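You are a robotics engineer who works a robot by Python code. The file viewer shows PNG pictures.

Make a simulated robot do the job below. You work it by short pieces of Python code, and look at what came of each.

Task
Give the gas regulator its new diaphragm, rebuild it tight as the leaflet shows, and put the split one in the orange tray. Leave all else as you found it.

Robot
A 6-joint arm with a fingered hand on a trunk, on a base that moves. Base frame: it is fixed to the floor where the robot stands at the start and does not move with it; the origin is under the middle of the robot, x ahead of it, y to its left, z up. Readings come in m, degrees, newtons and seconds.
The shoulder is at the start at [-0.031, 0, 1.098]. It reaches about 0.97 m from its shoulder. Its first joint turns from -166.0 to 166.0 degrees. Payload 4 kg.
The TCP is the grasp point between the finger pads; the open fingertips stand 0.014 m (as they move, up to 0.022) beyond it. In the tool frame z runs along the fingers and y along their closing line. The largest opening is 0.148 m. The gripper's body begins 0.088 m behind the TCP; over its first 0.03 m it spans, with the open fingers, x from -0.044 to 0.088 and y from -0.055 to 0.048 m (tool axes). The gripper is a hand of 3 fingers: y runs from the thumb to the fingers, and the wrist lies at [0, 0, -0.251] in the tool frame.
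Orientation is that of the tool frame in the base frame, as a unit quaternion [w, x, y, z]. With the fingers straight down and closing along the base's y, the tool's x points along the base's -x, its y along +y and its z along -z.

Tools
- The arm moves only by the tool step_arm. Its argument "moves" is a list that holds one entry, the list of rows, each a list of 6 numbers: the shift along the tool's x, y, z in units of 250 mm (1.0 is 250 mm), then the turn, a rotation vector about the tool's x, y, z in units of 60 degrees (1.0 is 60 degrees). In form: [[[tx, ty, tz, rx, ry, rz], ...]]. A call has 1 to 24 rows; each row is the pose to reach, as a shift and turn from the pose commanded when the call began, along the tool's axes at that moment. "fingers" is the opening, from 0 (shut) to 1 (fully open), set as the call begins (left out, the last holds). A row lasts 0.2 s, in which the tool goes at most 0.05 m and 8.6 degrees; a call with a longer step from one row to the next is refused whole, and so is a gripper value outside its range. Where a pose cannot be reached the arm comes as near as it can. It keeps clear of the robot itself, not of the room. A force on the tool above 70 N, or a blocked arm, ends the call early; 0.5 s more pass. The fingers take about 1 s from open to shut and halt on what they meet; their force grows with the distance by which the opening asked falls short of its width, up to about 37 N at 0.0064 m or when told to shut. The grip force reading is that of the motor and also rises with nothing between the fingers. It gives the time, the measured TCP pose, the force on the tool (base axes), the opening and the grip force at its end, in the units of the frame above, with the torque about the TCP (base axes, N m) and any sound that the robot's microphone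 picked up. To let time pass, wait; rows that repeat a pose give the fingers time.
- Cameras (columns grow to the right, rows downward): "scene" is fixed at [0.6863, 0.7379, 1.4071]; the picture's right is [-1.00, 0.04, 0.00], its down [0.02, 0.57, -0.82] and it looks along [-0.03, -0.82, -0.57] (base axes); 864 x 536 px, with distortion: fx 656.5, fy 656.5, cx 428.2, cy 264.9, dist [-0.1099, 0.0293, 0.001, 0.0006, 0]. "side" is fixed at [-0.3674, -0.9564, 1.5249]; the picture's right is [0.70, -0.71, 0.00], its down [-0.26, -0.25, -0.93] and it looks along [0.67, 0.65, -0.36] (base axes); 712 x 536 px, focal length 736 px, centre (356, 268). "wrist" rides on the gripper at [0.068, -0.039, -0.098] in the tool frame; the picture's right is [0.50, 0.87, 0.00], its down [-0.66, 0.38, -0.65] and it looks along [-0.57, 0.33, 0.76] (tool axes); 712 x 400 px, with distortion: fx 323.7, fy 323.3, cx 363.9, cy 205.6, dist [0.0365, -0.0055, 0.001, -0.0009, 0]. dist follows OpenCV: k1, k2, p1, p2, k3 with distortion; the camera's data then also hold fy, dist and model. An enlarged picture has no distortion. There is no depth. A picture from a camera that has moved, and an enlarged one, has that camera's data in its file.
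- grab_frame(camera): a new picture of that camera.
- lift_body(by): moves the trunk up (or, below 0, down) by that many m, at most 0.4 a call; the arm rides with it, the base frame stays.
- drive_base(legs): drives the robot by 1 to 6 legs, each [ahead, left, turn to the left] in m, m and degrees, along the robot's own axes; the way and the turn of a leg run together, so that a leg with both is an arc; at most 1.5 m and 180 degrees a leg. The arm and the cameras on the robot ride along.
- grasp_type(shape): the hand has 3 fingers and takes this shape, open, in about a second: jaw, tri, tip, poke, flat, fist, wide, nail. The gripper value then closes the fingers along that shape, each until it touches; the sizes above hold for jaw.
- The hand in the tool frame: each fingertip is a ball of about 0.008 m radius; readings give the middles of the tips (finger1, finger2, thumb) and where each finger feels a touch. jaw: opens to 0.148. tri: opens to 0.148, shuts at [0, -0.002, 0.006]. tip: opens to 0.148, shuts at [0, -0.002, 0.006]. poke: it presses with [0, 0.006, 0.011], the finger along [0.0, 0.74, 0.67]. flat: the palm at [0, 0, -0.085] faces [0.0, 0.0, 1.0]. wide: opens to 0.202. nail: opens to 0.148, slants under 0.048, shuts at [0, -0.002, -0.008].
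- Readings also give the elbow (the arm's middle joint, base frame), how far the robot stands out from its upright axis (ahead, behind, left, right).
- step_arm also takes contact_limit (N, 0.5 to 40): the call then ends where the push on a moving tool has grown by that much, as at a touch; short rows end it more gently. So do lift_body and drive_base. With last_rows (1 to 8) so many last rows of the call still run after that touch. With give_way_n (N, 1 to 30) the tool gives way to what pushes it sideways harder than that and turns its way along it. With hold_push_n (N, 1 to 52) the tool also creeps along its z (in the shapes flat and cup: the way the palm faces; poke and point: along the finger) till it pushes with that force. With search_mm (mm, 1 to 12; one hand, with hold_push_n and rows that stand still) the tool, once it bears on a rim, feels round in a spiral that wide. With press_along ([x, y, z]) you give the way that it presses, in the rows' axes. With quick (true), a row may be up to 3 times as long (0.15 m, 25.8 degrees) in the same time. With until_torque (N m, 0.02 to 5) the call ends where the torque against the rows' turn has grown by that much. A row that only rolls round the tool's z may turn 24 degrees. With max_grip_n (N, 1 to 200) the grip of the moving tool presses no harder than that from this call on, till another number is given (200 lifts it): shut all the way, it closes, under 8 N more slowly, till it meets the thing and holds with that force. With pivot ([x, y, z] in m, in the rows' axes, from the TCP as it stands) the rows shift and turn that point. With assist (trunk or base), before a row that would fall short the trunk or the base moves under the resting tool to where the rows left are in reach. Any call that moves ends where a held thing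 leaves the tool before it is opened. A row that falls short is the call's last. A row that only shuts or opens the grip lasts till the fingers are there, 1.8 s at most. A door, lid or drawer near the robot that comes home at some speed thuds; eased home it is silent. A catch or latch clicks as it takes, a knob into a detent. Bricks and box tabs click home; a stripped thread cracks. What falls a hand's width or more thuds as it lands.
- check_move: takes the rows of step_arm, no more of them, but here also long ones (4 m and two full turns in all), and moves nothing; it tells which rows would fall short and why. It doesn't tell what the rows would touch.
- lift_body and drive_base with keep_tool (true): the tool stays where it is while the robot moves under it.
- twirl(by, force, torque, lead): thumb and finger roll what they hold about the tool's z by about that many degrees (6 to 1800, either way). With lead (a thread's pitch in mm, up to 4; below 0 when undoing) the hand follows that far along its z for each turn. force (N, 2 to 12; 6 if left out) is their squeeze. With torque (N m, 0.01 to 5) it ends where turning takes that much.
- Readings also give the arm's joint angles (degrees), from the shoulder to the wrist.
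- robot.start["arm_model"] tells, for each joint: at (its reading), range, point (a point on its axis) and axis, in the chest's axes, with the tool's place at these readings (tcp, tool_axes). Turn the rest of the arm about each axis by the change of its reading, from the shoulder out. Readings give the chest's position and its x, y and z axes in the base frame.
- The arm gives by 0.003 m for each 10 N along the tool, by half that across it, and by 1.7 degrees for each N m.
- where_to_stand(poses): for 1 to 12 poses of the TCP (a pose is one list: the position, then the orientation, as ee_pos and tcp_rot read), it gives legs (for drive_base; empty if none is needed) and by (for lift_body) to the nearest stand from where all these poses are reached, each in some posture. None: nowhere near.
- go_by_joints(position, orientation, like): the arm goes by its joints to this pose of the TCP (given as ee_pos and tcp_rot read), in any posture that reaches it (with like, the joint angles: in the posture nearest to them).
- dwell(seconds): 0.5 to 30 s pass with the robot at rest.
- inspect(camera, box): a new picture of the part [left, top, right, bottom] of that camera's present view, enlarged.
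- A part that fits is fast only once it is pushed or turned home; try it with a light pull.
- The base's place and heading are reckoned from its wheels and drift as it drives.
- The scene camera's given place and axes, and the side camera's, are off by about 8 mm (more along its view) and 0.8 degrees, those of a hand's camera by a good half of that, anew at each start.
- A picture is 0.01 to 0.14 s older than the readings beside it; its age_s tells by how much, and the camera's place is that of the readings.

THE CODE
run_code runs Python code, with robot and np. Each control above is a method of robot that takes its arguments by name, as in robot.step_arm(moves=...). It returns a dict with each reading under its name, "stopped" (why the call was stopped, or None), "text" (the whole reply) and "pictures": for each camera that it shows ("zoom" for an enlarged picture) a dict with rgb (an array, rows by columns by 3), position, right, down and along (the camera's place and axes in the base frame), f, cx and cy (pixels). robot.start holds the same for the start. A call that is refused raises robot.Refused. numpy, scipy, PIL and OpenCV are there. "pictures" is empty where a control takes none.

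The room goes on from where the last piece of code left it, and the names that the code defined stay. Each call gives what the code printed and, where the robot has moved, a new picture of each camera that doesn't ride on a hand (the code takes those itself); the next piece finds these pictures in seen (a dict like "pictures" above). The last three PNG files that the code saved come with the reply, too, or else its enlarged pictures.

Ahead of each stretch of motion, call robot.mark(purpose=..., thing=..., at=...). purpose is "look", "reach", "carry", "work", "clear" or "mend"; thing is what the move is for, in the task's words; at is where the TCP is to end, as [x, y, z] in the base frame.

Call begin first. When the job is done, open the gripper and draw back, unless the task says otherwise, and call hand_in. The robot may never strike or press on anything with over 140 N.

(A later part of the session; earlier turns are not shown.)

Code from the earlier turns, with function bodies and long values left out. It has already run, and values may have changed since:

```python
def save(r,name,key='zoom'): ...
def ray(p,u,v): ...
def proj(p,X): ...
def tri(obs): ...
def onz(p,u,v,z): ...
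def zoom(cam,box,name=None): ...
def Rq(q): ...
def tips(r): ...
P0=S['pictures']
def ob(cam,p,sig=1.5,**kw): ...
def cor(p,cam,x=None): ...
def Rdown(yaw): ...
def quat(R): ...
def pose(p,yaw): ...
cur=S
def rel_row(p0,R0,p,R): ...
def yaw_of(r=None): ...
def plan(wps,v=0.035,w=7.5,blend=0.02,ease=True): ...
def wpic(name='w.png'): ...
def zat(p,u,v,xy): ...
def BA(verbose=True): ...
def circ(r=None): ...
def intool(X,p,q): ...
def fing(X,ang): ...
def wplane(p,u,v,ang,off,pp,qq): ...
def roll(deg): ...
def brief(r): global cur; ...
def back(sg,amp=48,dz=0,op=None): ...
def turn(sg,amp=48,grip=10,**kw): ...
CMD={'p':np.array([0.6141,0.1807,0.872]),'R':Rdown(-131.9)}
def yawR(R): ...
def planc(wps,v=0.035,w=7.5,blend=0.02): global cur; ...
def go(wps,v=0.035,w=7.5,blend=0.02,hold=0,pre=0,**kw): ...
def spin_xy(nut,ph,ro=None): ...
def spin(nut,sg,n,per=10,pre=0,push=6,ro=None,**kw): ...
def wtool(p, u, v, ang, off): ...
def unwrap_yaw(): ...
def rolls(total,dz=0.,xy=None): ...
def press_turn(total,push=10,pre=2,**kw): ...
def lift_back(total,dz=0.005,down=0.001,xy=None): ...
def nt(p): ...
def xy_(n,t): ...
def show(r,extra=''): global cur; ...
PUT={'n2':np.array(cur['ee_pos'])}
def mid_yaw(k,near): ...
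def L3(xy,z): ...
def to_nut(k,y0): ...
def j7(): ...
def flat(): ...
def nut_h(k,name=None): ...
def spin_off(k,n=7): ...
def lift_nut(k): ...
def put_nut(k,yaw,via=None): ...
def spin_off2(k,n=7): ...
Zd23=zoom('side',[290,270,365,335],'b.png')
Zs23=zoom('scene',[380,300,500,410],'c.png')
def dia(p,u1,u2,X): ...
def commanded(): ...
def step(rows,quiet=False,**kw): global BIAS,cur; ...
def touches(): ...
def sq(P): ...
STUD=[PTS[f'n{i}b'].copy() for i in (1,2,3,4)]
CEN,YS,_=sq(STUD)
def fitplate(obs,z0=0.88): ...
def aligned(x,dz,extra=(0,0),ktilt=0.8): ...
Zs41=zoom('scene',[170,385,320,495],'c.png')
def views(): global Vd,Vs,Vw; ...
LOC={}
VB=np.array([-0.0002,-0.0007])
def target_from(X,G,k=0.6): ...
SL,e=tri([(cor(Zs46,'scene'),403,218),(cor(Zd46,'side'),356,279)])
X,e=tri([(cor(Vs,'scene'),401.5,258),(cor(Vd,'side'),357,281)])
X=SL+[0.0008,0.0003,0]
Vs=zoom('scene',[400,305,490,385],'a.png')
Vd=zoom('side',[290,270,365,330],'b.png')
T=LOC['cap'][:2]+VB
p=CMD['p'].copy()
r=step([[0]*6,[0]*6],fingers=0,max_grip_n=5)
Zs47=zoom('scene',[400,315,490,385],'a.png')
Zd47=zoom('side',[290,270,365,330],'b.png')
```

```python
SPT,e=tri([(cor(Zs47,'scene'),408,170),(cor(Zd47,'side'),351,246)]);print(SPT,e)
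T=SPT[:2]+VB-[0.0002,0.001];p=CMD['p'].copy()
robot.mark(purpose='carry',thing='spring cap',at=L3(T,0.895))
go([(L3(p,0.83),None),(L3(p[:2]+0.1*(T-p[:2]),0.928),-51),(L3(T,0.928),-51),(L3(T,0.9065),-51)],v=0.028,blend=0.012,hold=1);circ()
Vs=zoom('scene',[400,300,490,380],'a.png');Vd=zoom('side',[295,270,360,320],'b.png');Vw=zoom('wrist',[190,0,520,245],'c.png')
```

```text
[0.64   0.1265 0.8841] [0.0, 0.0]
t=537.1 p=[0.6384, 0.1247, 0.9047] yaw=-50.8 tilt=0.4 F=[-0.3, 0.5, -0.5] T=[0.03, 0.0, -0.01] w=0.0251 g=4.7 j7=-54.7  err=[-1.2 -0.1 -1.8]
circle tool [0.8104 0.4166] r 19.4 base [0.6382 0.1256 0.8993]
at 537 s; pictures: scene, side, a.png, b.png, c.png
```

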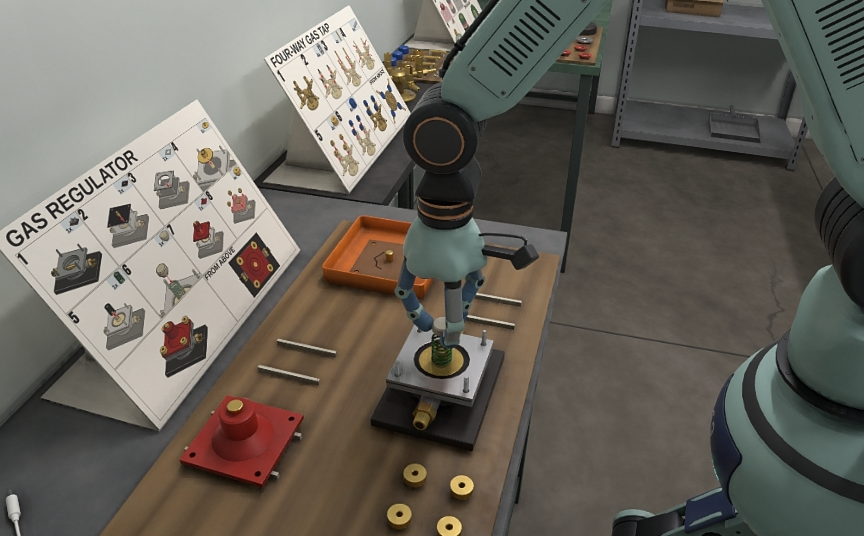

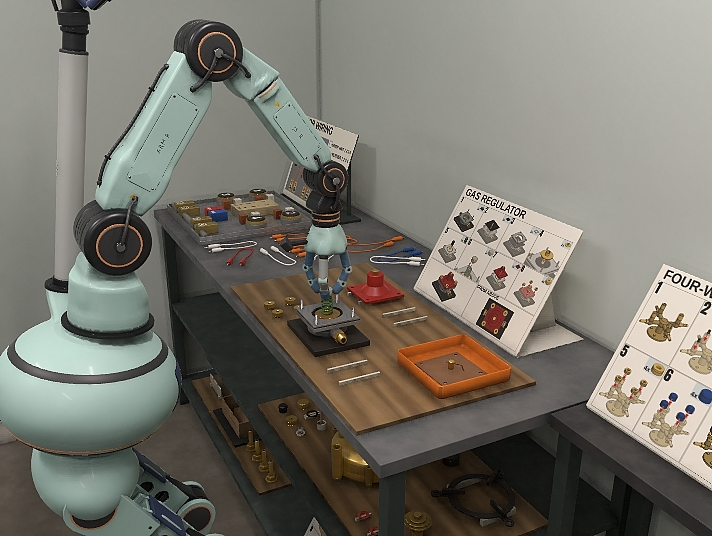

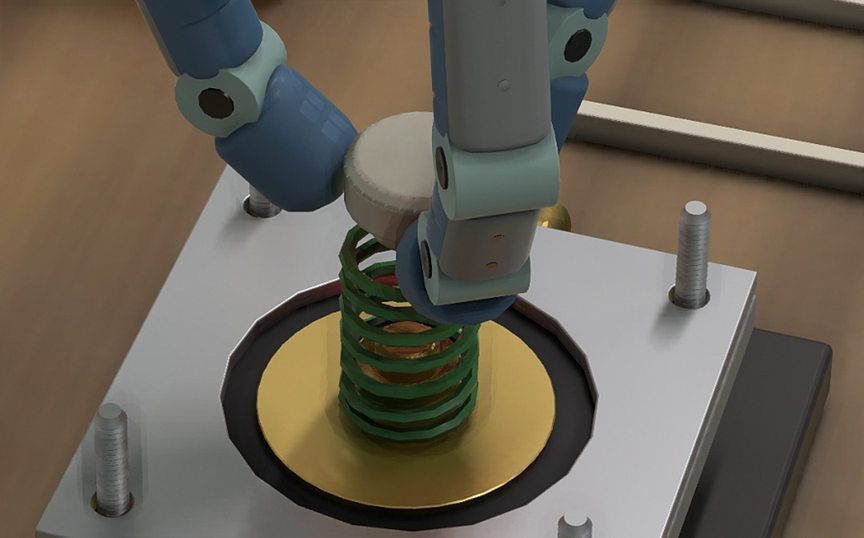

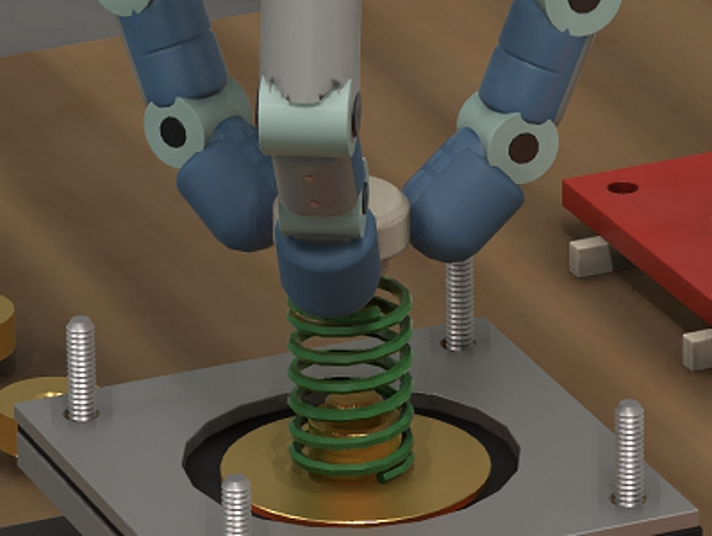

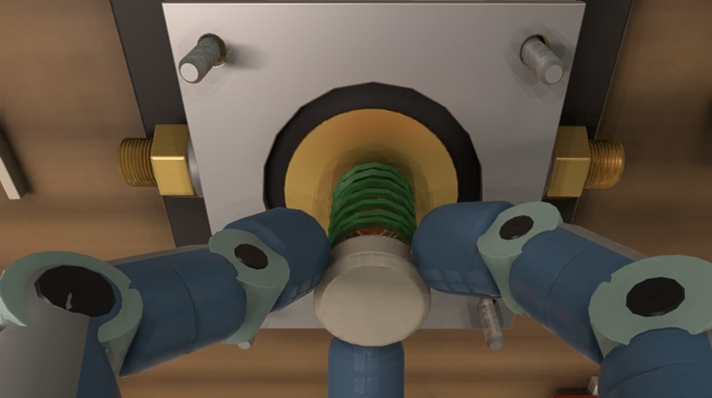

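```python
T=target_from(SPT+[-0.0021,0,0],SPT,0.55);print(T,CMD['p'])
go([(L3(T,0.905),-51),(L3(T,0.891),-51)],v=0.002,blend=0,contact_limit=2);circ()
Vs=zoom('scene',[400,300,490,380],'a.png');Vd=zoom('side',[295,270,360,320],'b.png');Vw=zoom('wrist',[190,0,520,245],'c.png')
```

```text
[0.6409 0.1247] [0.6394 0.1248 0.9061]
t=539.3 p=[0.641, 0.1249, 0.896] yaw=-50.8 tilt=0.4 F=[-0.5, 0.0, 0.8] T=[-0.02, 0.01, 0.0] w=0.0259 g=4.9 j7=-54.5 stopped in row 8: the force on the tool changed by as much as was asked; the commanded pose now lies on the ro err=[0.1 0.2 0. ]
circle tool [0.3729 0.6761] r 19.7 base [0.6413 0.1256 0.891 ]
at 539 s; pictures: scene, side, a.png, b.png, c.png
```

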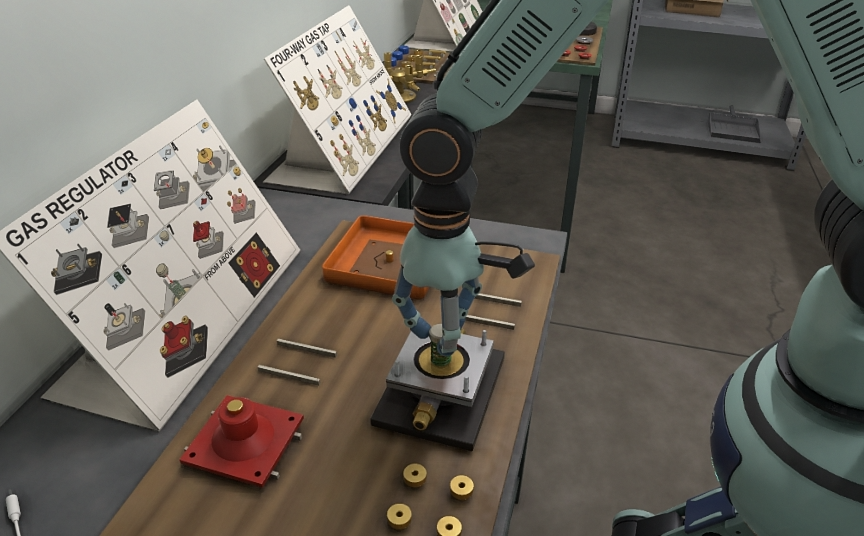

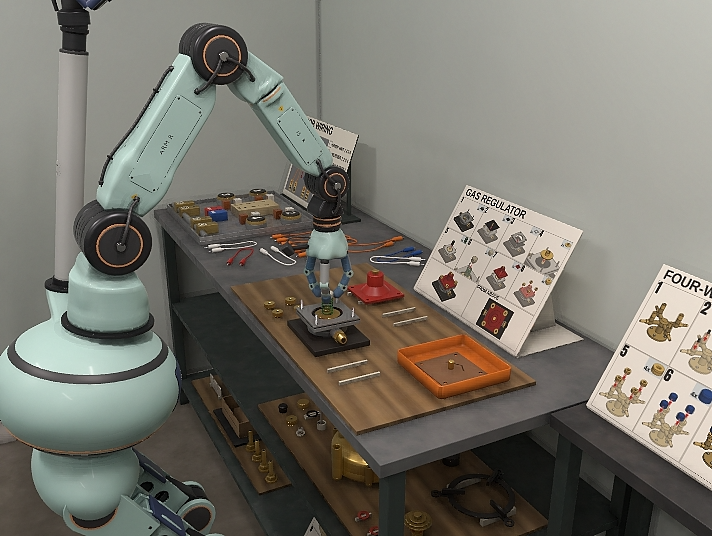

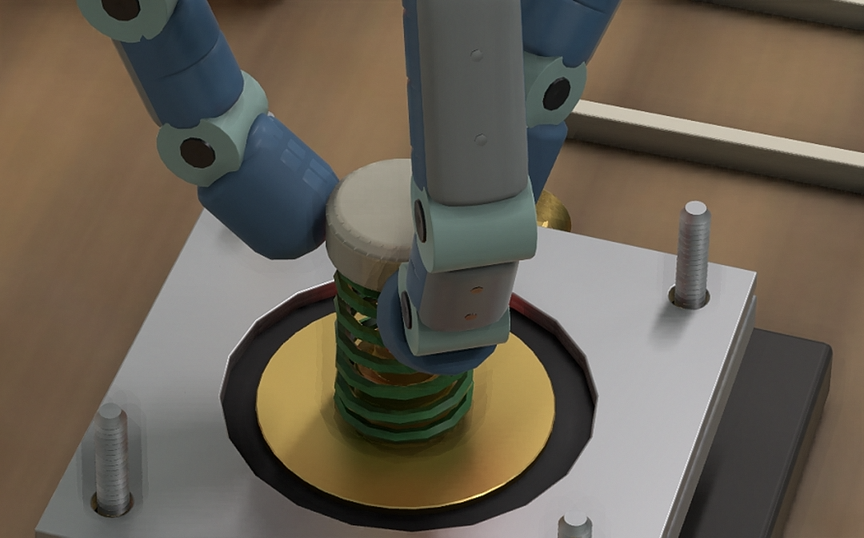

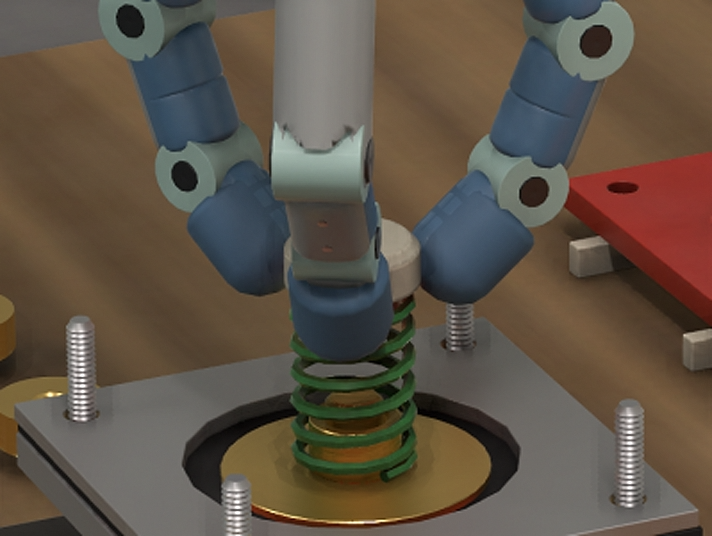

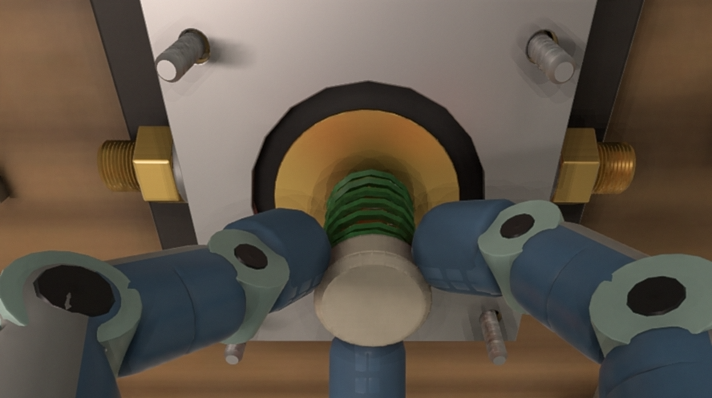

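```python
cs=cor(Zs41,'scene')
H=[onz(cs,*uv,0.805) for uv in ((182,340),(496,425),(660,160))];cc=(H[0]+H[2])/2
yc=np.mean([np.degrees(np.arctan2(*(H[0]-H[1])[1::-1])),np.degrees(np.arctan2(*(H[1]-H[2])[1::-1]))-90]);print(cc,yc,onz(cs,393,100,0.8586),PUT['cover'])
T=cc[:2]+VB;p=CMD['p'].copy()
robot.mark(purpose='clear',thing='spring cap',at=L3(p,0.925))
go([(L3(p,0.925),-51)],pre=2,v=0.015,fingers=0.044/0.148,quiet=True)
robot.mark(purpose='reach',thing='red cover',at=L3(T,0.8445))
go([(L3(p[:2]+0.1*(T-p[:2]),0.932),yc-30),(L3(T,0.915),yc-30),(L3(T,0.875),yc-30)],v=0.035,blend=0.015,fingers=0.058/0.148)
go([(L3(T,0.8445),yc-30)],v=0.012,hold=1)
r=step([[0]*6,[0]*6],fingers=0,max_grip_n=15);circ();print(r.get('touch'))
Zs48=zoom('scene',[380,300,500,410],'a.png');Zd48=zoom('side',[290,270,365,335],'b.png');Zw48=zoom('wrist',[190,0,520,245],'c.png')
```

```text
[0.8807 0.205  0.805 ] -19.419057698141064 [0.8805 0.205  0.8586] [0.8817 0.2076 0.8442]
t=543.8 p=[0.8817, 0.2034, 0.8731] yaw=-49.5 tilt=0.1 F=[0.4, -0.1, 0.5] T=[0.02, -0.03, -0.02] w=0.0584 g=0.1 j7=-42.8  err=[ 1.2 -0.9 -1.9]
t=545.0 p=[0.8808, 0.2033, 0.8442] yaw=-49.5 tilt=0.0 F=[1.2, 1.0, -0.6] T=[-0.03, -0.02, 0.02] w=0.0584 g=0.1 j7=-42.8  err=[ 0.3 -1.  -0.3]
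t=546.6 p=[0.881, 0.2034, 0.8439] yaw=-49.5 tilt=0.0 F=[-0.01, 0.12, 0.19] T=[-0.01, 0.01, -0.01] w=0.0387 g=14.8 j7=-42.8  err=[ 0.4 -0.7 -0.5]
circle tool [-0.202   1.9816] r 25.7 base [0.8826 0.2045 0.8391]
[[0.0189, 0.0104, 0.0051], [-0.018, 0.0116, 0.0051], [-0.0005, -0.02, 0.0054]]
at 547 s; pictures: scene, side, a.png, b.png, c.png
```

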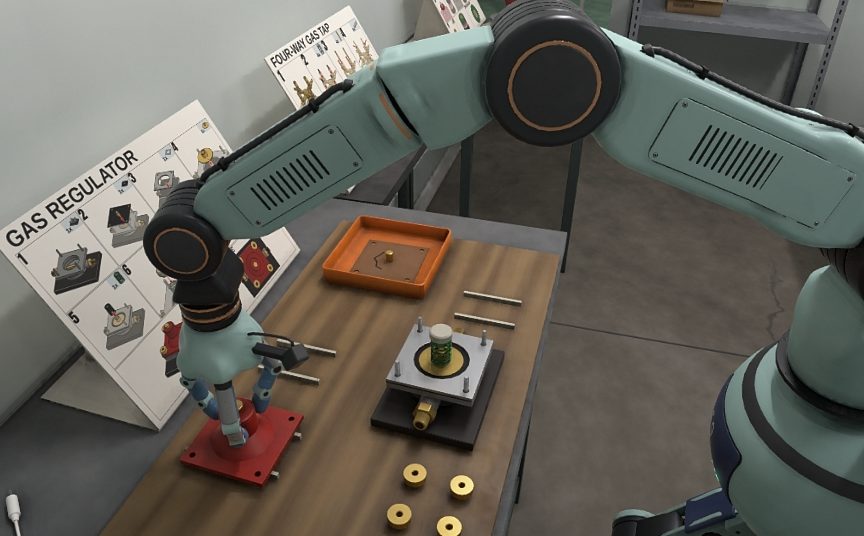

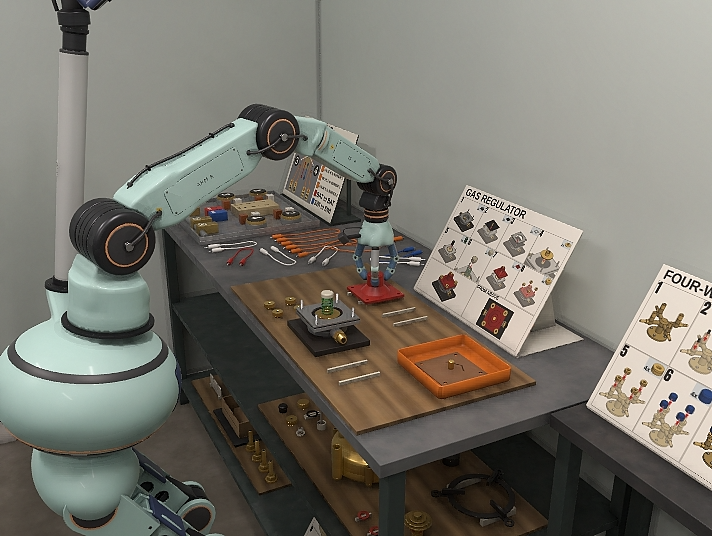

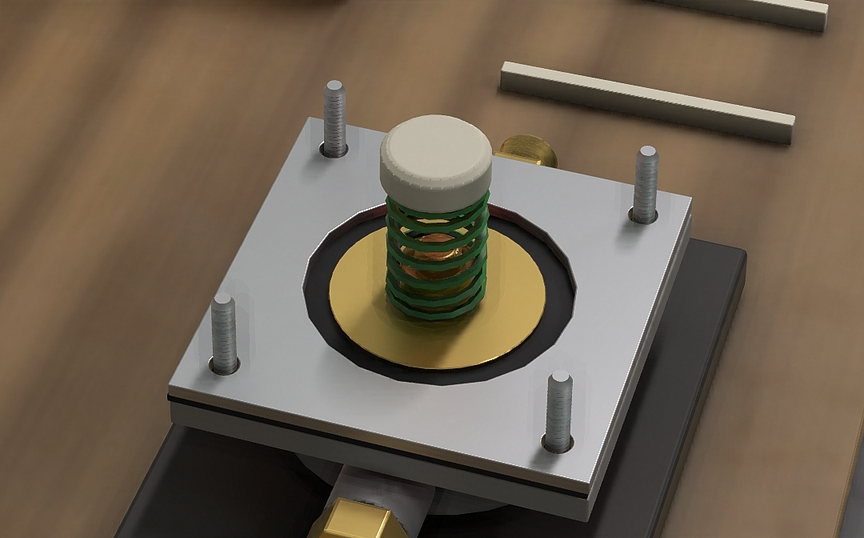

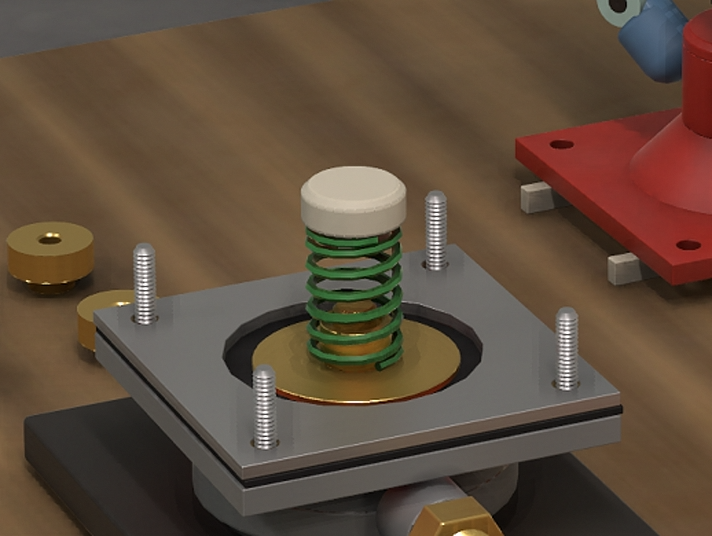

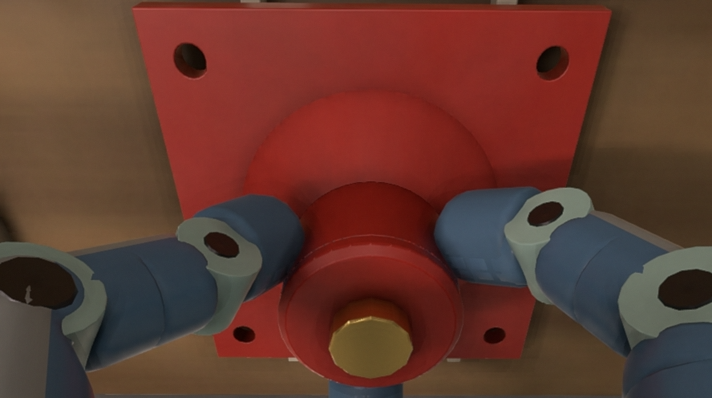

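```python
print(tri([(cor(Zs48,'scene'),436,150),(cor(Zd48,'side'),354,185)]),tri([(cor(Zs23,'scene'),442,147),(cor(Zd23,'side'),353,188)]))
T=CEN+VB-[0.0007,0.001];p=CMD['p'].copy();yy=YS-30
robot.mark(purpose='carry',thing='red cover',at=L3(T,0.8935))
go([(L3(p,0.87),None),(L3(p[:2]+0.1*(T-p[:2]),0.968),yy),(L3(T,0.968),yy),(L3(T,0.948),yy)],v=0.028,blend=0.012,hold=1);circ()
Vs=zoom('scene',[365,285,515,395],'a.png');Vd=zoom('side',[290,265,365,330],'b.png');Vw=zoom('wrist',[190,0,520,245],'c.png')
```

```text
(array([0.6417, 0.1274, 0.8953]), [0.0002, 0.0002]) (array([0.6402, 0.1262, 0.8953]), [0.0003, 0.0003])
t=550.0 p=[0.6389, 0.1249, 0.9462] yaw=-50.4 tilt=0.2 F=[0.0, 0.4, -1.9] T=[0.04, 0.02, 0.02] w=0.0383 g=14.6 j7=-55.4  err=[ 0.1  0.7 -1.2]
circle tool [0.4708 2.1503] r 25.9 base [0.6403 0.1266 0.9405]
at 550 s; pictures: scene, side, a.png, b.png, c.png
```

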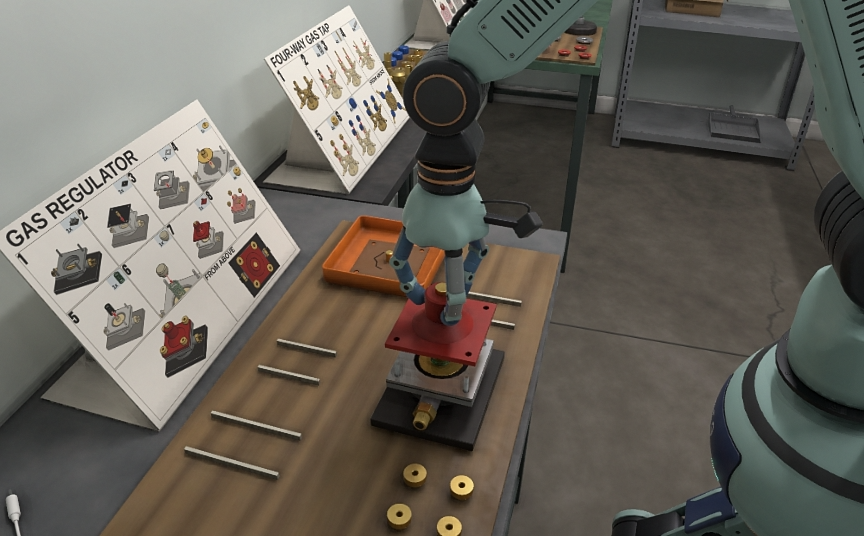

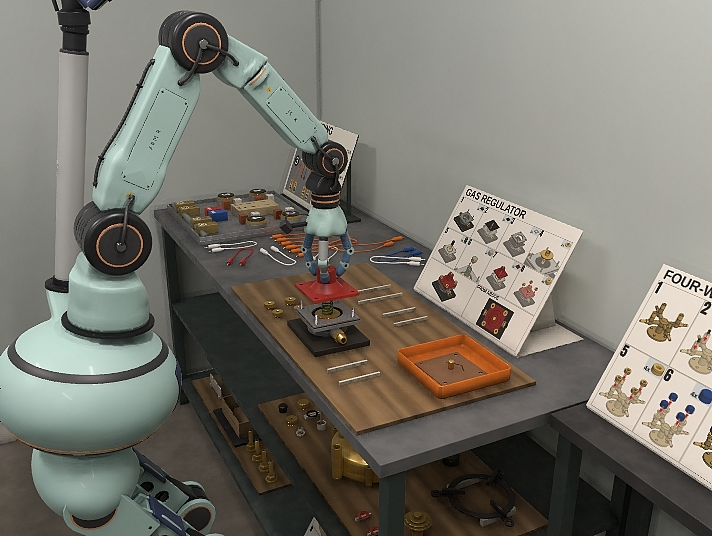

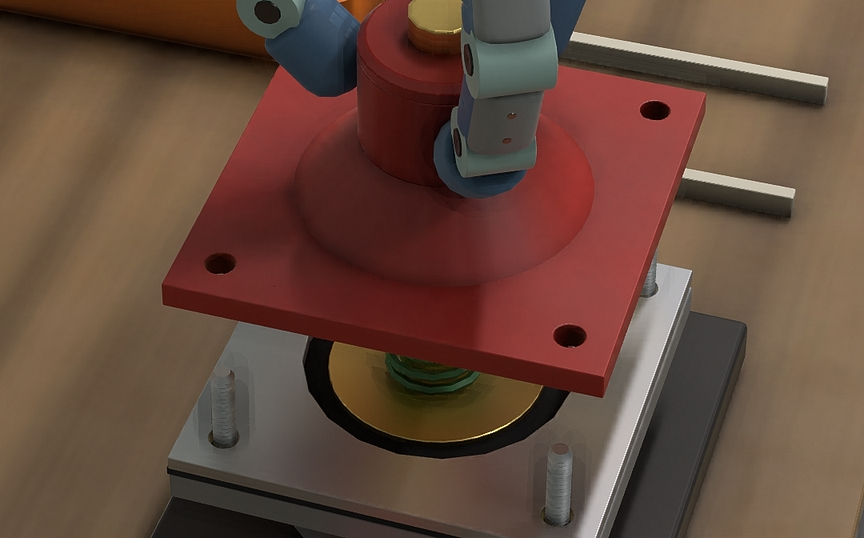

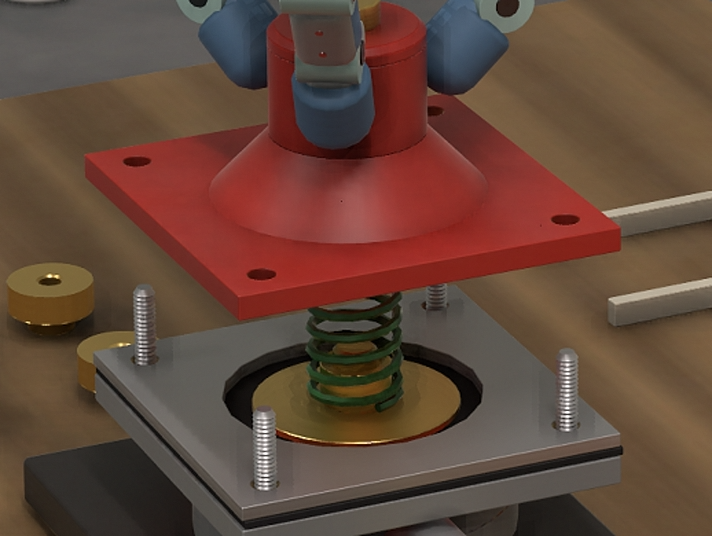

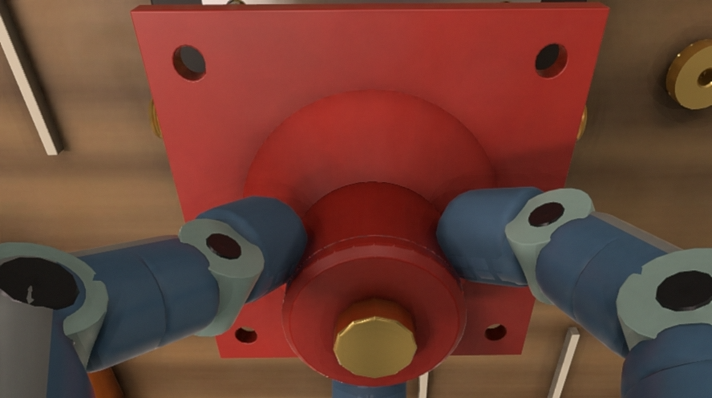

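```python
x=fitplate([(cor(Vs,'scene'),{1:(220,263),2:(570,336),3:(655,110)}),(cor(Vd,'side'),{2:(136,161),3:(261,274),4:(565,219)})],0.905)
e=np.array(cur['ee_pos'])-CMD['p'];print(e)
p,R=aligned(x,-0.001,0.5*e[:2]+[0.0007,0.0005],ktilt=0.8);print(p,CMD['p'])
dz=0.8805-x[2]
go([(p,R),(p+[0,0,dz+0.001],R)],v=0.004,w=0.7,blend=0.0,contact_limit=2)
Vs=zoom('scene',[365,295,515,405],'a.png');Vd=zoom('side',[290,275,365,335],'b.png');Vw=zoom('wrist',[190,0,520,245],'c.png')
```

```text
centre [0.6395 0.1267 0.9068] off mm [-0.25  0.87] dyaw 0.6 tilt [-0.45  0.44] res 1.1
holes-studs mm [[-0.6, 1.5, 36.4], [-0.7, 0.7, 36.9], [0.1, 0.2, 37.7], [0.3, 1.1, 37.4]]
[ 0.0001  0.0006 -0.0016]
[0.6395 0.124  0.9467] [0.6388 0.1243 0.9478]
t=552.1 p=[0.6401, 0.1232, 0.921] yaw=-50.9 tilt=0.6 F=[-0.5, -0.1, -2.7] T=[0.0, 0.0, 0.02] w=0.0384 g=15.1 j7=-55.9  err=[ 0.6 -0.8  0.4]
at 552 s; pictures: scene, side, a.png, b.png, c.png
```

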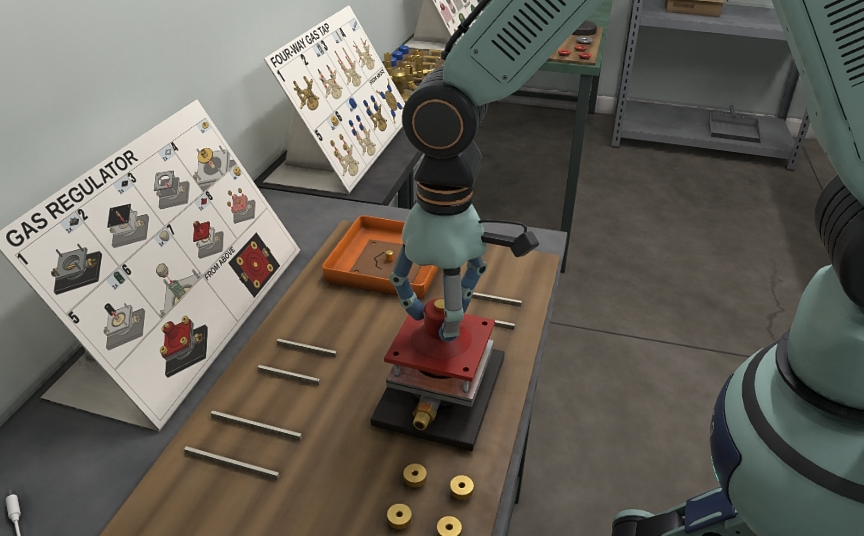

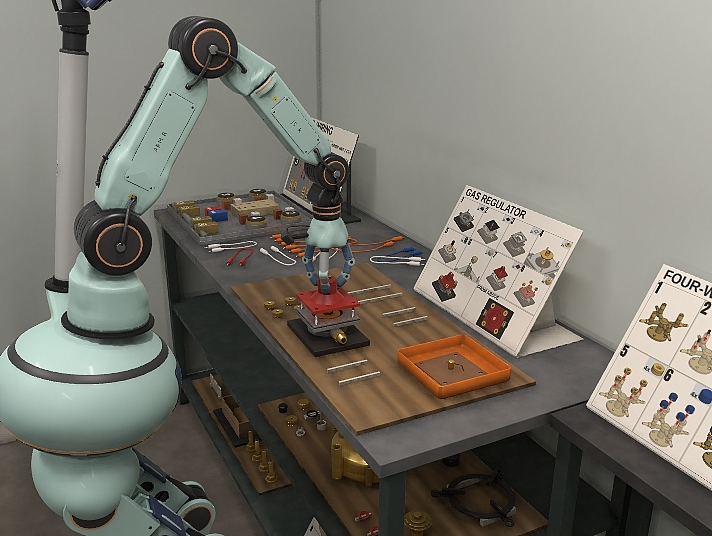

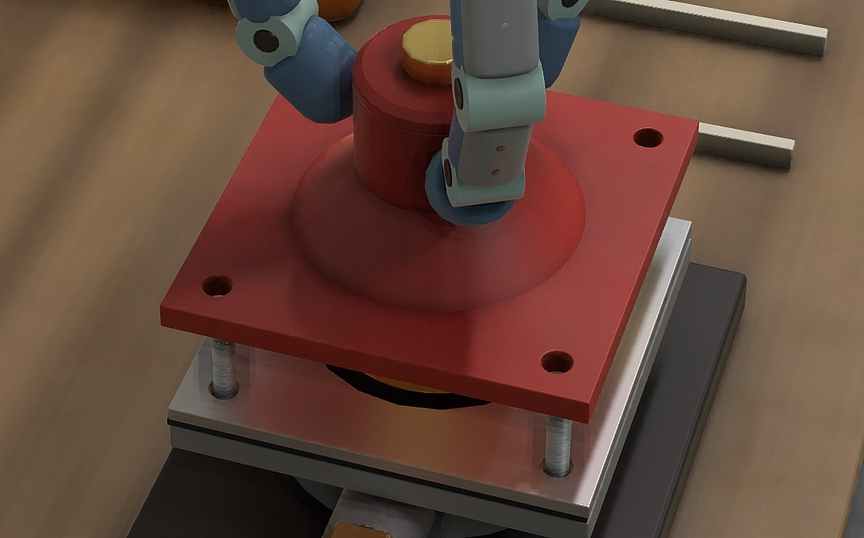

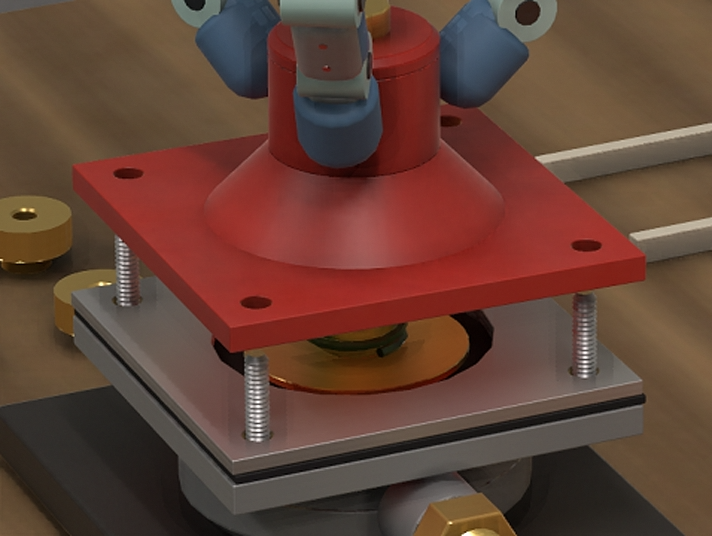

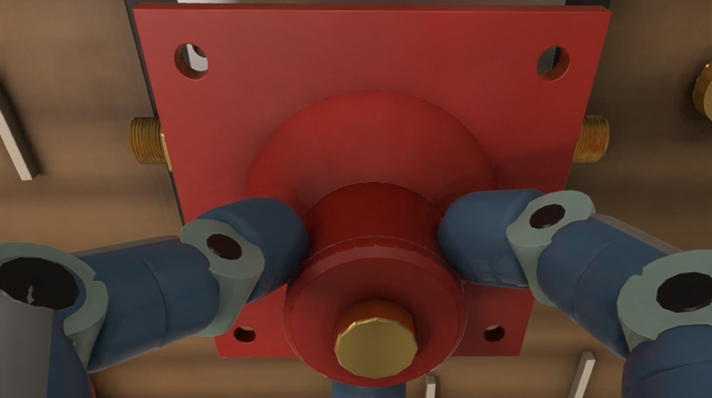

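```python
x=fitplate([(cor(Vs,'scene'),{1:(217,286),2:(557,362),3:(648,137)}),(cor(Vd,'side'),{2:(128,174),3:(256,302),4:(586,245)})],0.88)
e=np.array(cur['ee_pos'])-CMD['p'];print(e)
p,R=aligned(x,-0.001,0.55*e[:2],ktilt=0.5);print(p,CMD['p'])
go([(p,R),(L3(p,0.888),R)],v=0.003,w=0.7,blend=0.0,contact_limit=4)
Vs=zoom('scene',[365,300,515,410],'a.png');Vd=zoom('side',[290,280,365,340],'b.png');Vw=zoom('wrist',[190,0,520,245],'c.png')
```

```text
centre [0.6405 0.1259 0.8821] off mm [0.79 0.01] dyaw -0.53 tilt [-0.14  0.69] res 0.9
holes-studs mm [[0.9, -0.4, 11.6], [1.4, 0.3, 12.6], [0.6, 0.4, 13.1], [0.2, -0.3, 12.3]]
[ 0.0004 -0.0006 -0.0005]
[0.6389 0.1234 0.9205] [0.6397 0.1238 0.9215]
t=555.1 p=[0.6387, 0.1229, 0.8946] yaw=-50.5 tilt=0.9 F=[0.1, 0.0, -2.1] T=[0.0, 0.0, 0.0] w=0.0376 g=14.6 j7=-56.8 stopped in row 13: the force on the tool changed by as much as was asked; the commanded pose now lies on the r err=[-0.2 -0.5  0. ]
at 555 s; pictures: scene, side, a.png, b.png, c.png
```

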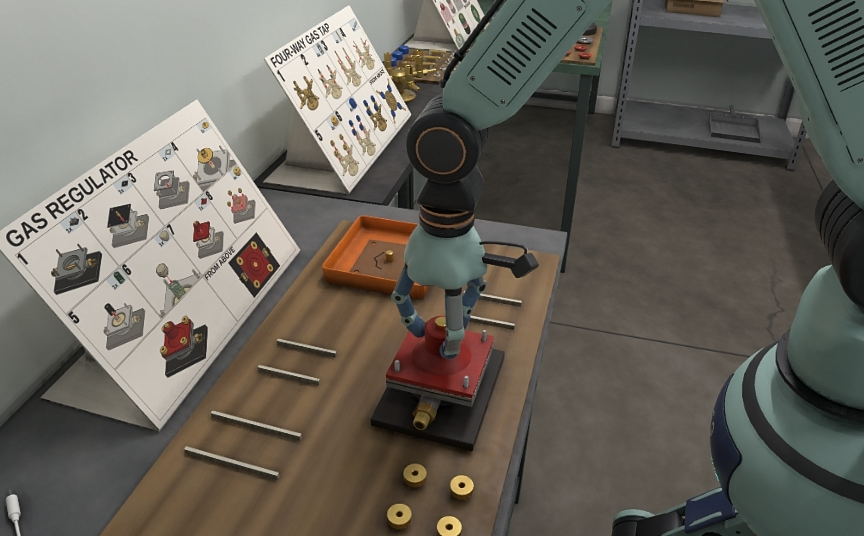

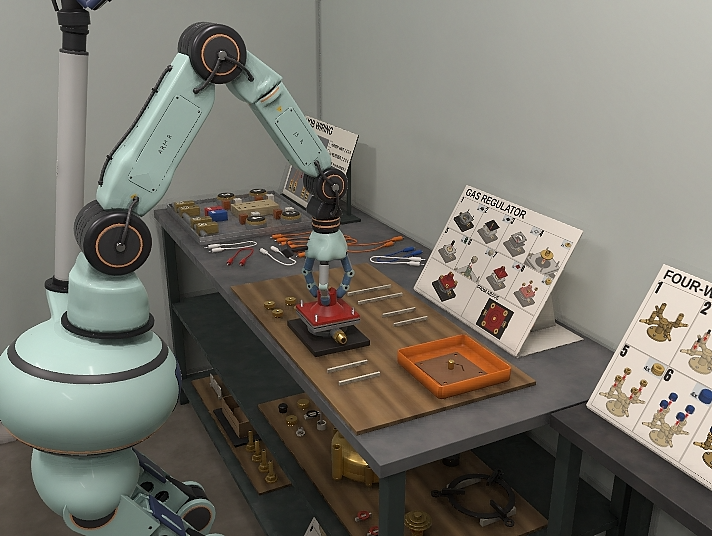

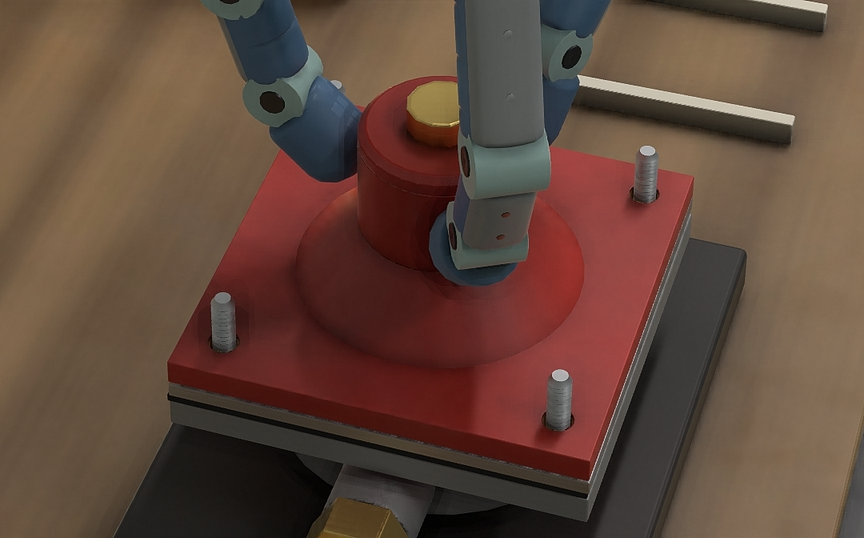

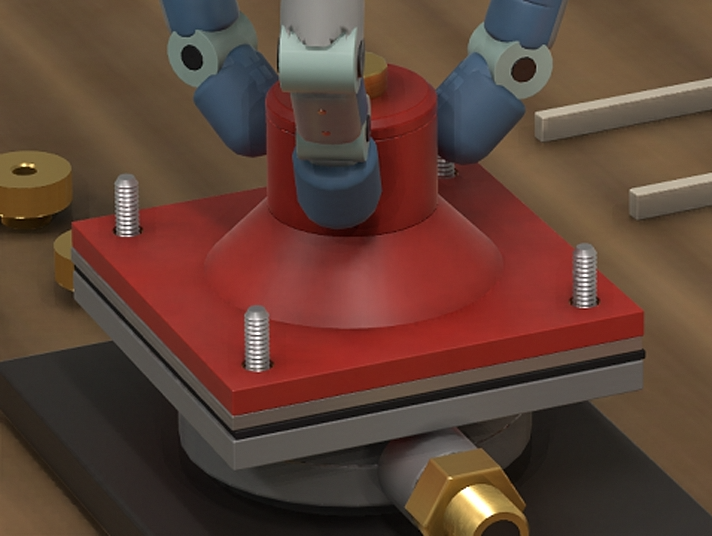

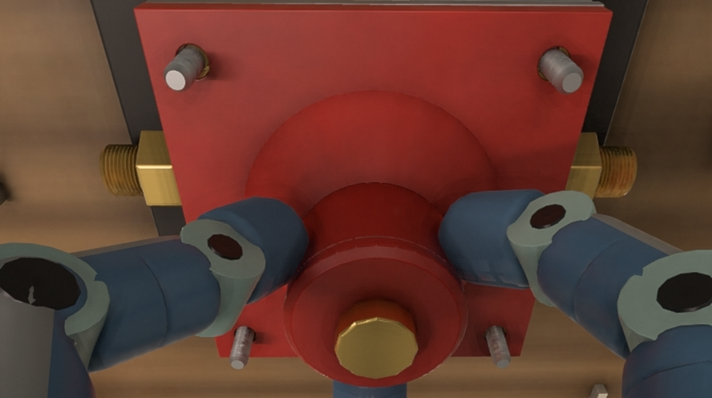

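```python
robot.mark(purpose='work',thing='red cover',at=L3(CMD['p'],0.894))
step([[0]*6]*3,hold_push_n=6)
NUT={f'n{i}':STUD[i-1][:2]+VB*[1,0.6] for i in (1,2,3,4)}
def fetch_nut(slot,k,y0,zclear=0.93,thing='red cover',op=0.056,pre=1):
    p=CMD['p'].copy();T=LOC[slot][:2]+VB;y=yawR(CMD['R'])
    robot.mark(purpose='clear',thing=thing,at=L3(p,zclear))
    go([(L3(p,zclear),flat())],pre=pre,v=0.018,fingers=op/0.148,quiet=True)
    robot.mark(purpose='reach',thing='nut',at=L3(T,0.8065))
    dy=(y0-y+180)%360-180
    go([(L3(p[:2]+0.1*(T-p[:2]),max(zclear,0.932)),y+0.1*dy),(L3(T,0.92),y+0.7*dy),(L3(T,0.828),y0)],v=0.035,w=8,blend=0.015,fingers=0.034/0.148,quiet=True)
    go([(L3(T,0.8068),y0)],v=0.008,hold=1,contact_limit=3)
    step([[0]*6,[0]*6],fingers=0,max_grip_n=10);circ()
def hover_nut(k,y0):
    global Vs,Vd,Vw
    p=CMD['p'].copy();N=NUT[k].copy();tc=np.array(cur['touch']);N-=(CMD['R']@np.r_[circle(tc),0])[:2]*0.7
    robot.mark(purpose='carry',thing='nut',at=L3(N,0.877))
    zt=0.905 if k in('n1','n2') else 0.935
    go([(L3(p,0.83),None),(L3(p[:2]+0.1*(N-p[:2]),zt+0.005),y0),(L3(N,zt+0.005),y0),(L3(N,0.8915),y0)],v=0.028,blend=0.01,hold=1);circ()
    nutviews(k)
def circle(T):
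    A=np.c_[2*T[:,:2],np.ones(3)];return np.linalg.solve(A,(T[:,:2]**2).sum(1))[:2]
def nutviews(k):
    global Vs,Vd,Vw
    u,v=proj(cor(P0['scene'],'scene'),L3(NUT[k],0.875))[0];Vs=zoom('scene',[u-36,v-24,u+36,v+24],'a.png')
    u,v=proj(cor(P0['side'],'side'),L3(NUT[k],0.875))[0];Vd=zoom('side',[u-20,v-15,u+20,v+15],'b.png')
    Vw=zoom('wrist',[270,100,450,230],'c.png')
y0=mid_yaw('n2',-30)+24;print(y0)
fetch_nut('n2','n2',y0)
hover_nut('n2',y0)
```

```text
t=555.8 p=[0.6388, 0.1229, 0.8942] yaw=-50.5 tilt=0.9 F=[-0.04, -0.14, 2.33] T=[0.03, -0.02, 0.01] w=0.0376 g=14.9 j7=-56.9  err=[-0.1 -0.4  0. ]
-11.061180843281534
t=561.9 p=[0.6267, 0.2826, 0.8049] yaw=-11.4 tilt=0.2 F=[-0.2, 0.3, -0.5] T=[-0.01, 0.0, 0.01] w=0.0347 g=0.1 j7=-63.4  err=[-0.   0.3 -1.9]
t=563.1 p=[0.6265, 0.2826, 0.8049] yaw=-11.3 tilt=0.0 F=[-0.01, 0.09, 0.24] T=[-0.01, 0.0, -0.01] w=0.0238 g=10.0 j7=-63.4  err=[-0.2  0.3 -1.5]
circle tool [-0.0316 -0.1811] r 18.4 base [0.6265 0.2824 0.7998]
t=565.4 p=[0.6163, 0.1797, 0.8905] yaw=-11.3 tilt=0.0 F=[0.4, -0.5, -0.4] T=[-0.01, 0.01, 0.0] w=0.0238 g=9.9 j7=-85.5  err=[ 1.8 -1.2 -1. ]
circle tool [-0.0316 -0.1811] r 18.4 base [0.6163 0.1795 0.8854]
at 565 s; pictures: scene, side, a.png, b.png, c.png
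```

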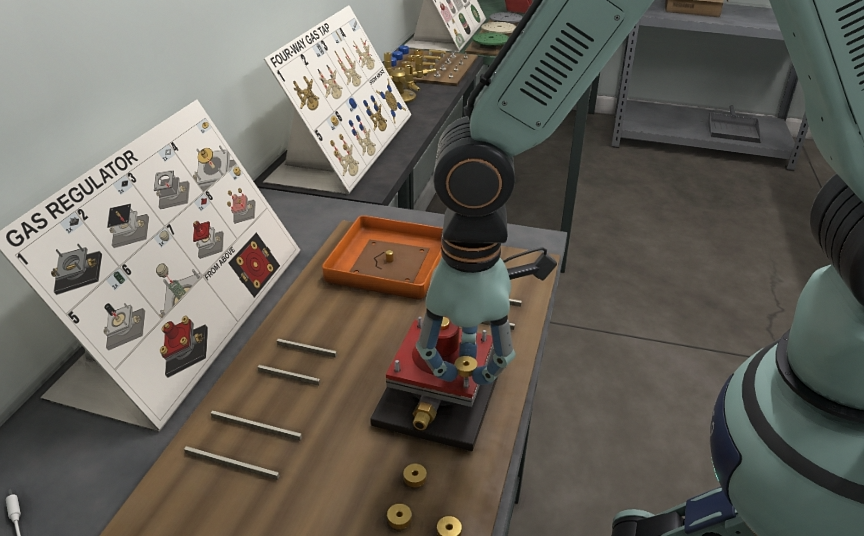

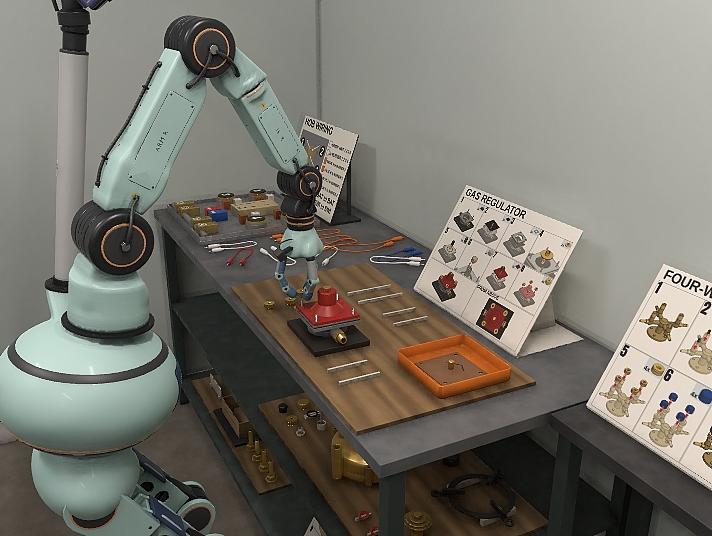

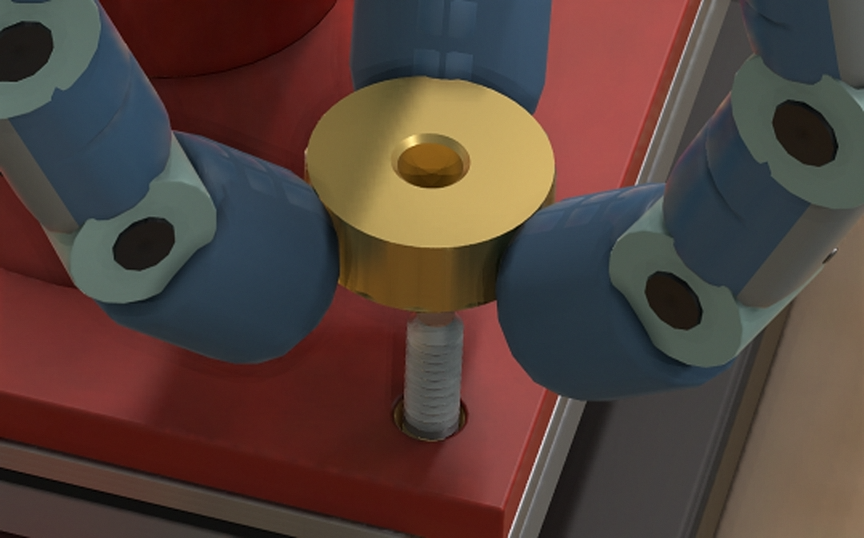

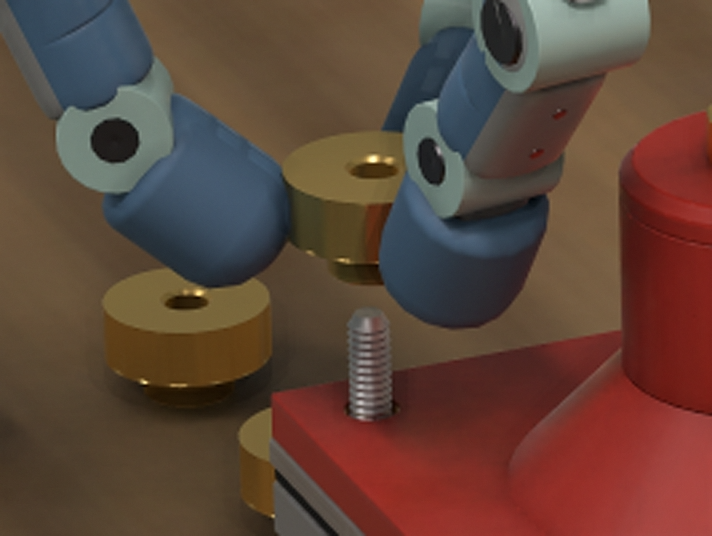

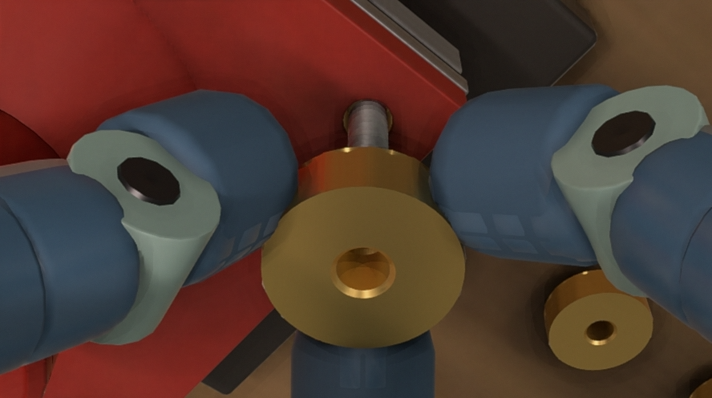

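```python
def lower_nut(k,X,kk=0.55):
    G=STUD[int(k[1])-1];print('offset',(X-G)*1000)
    T=target_from(X,G,kk);z=CMD['p'][2]
    r=go([(L3(T,z-0.001),None),(L3(T,0.871),None)],v=0.0025,blend=0,contact_limit=3);circ();nutviews(k);return r
X,e=tri([(cor(Vs,'scene'),430,161),(cor(Vd,'side'),372,166)]);print(X,e)
lower_nut('n2',X);
```

```text
[0.616  0.1811 0.8915] [0.0001, 0.0001]
offset [ 1.5238  0.1462 21.8725]
t=567.7 p=[0.6148, 0.1804, 0.875] yaw=-11.3 tilt=0.0 F=[-0.5, 0.7, 1.3] T=[0.01, 0.0, -0.01] w=0.0238 g=9.4 j7=-85.2 stopped in row 9: the force on the tool changed by as much as was asked; the commanded pose now lies on the ro err=[ 0.7  0.4 -0. ]
circle tool [-0.0316 -0.1811] r 18.4 base [0.6148 0.1802 0.8699]
at 568 s; pictures: scene, side, a.png, b.png, c.png
```

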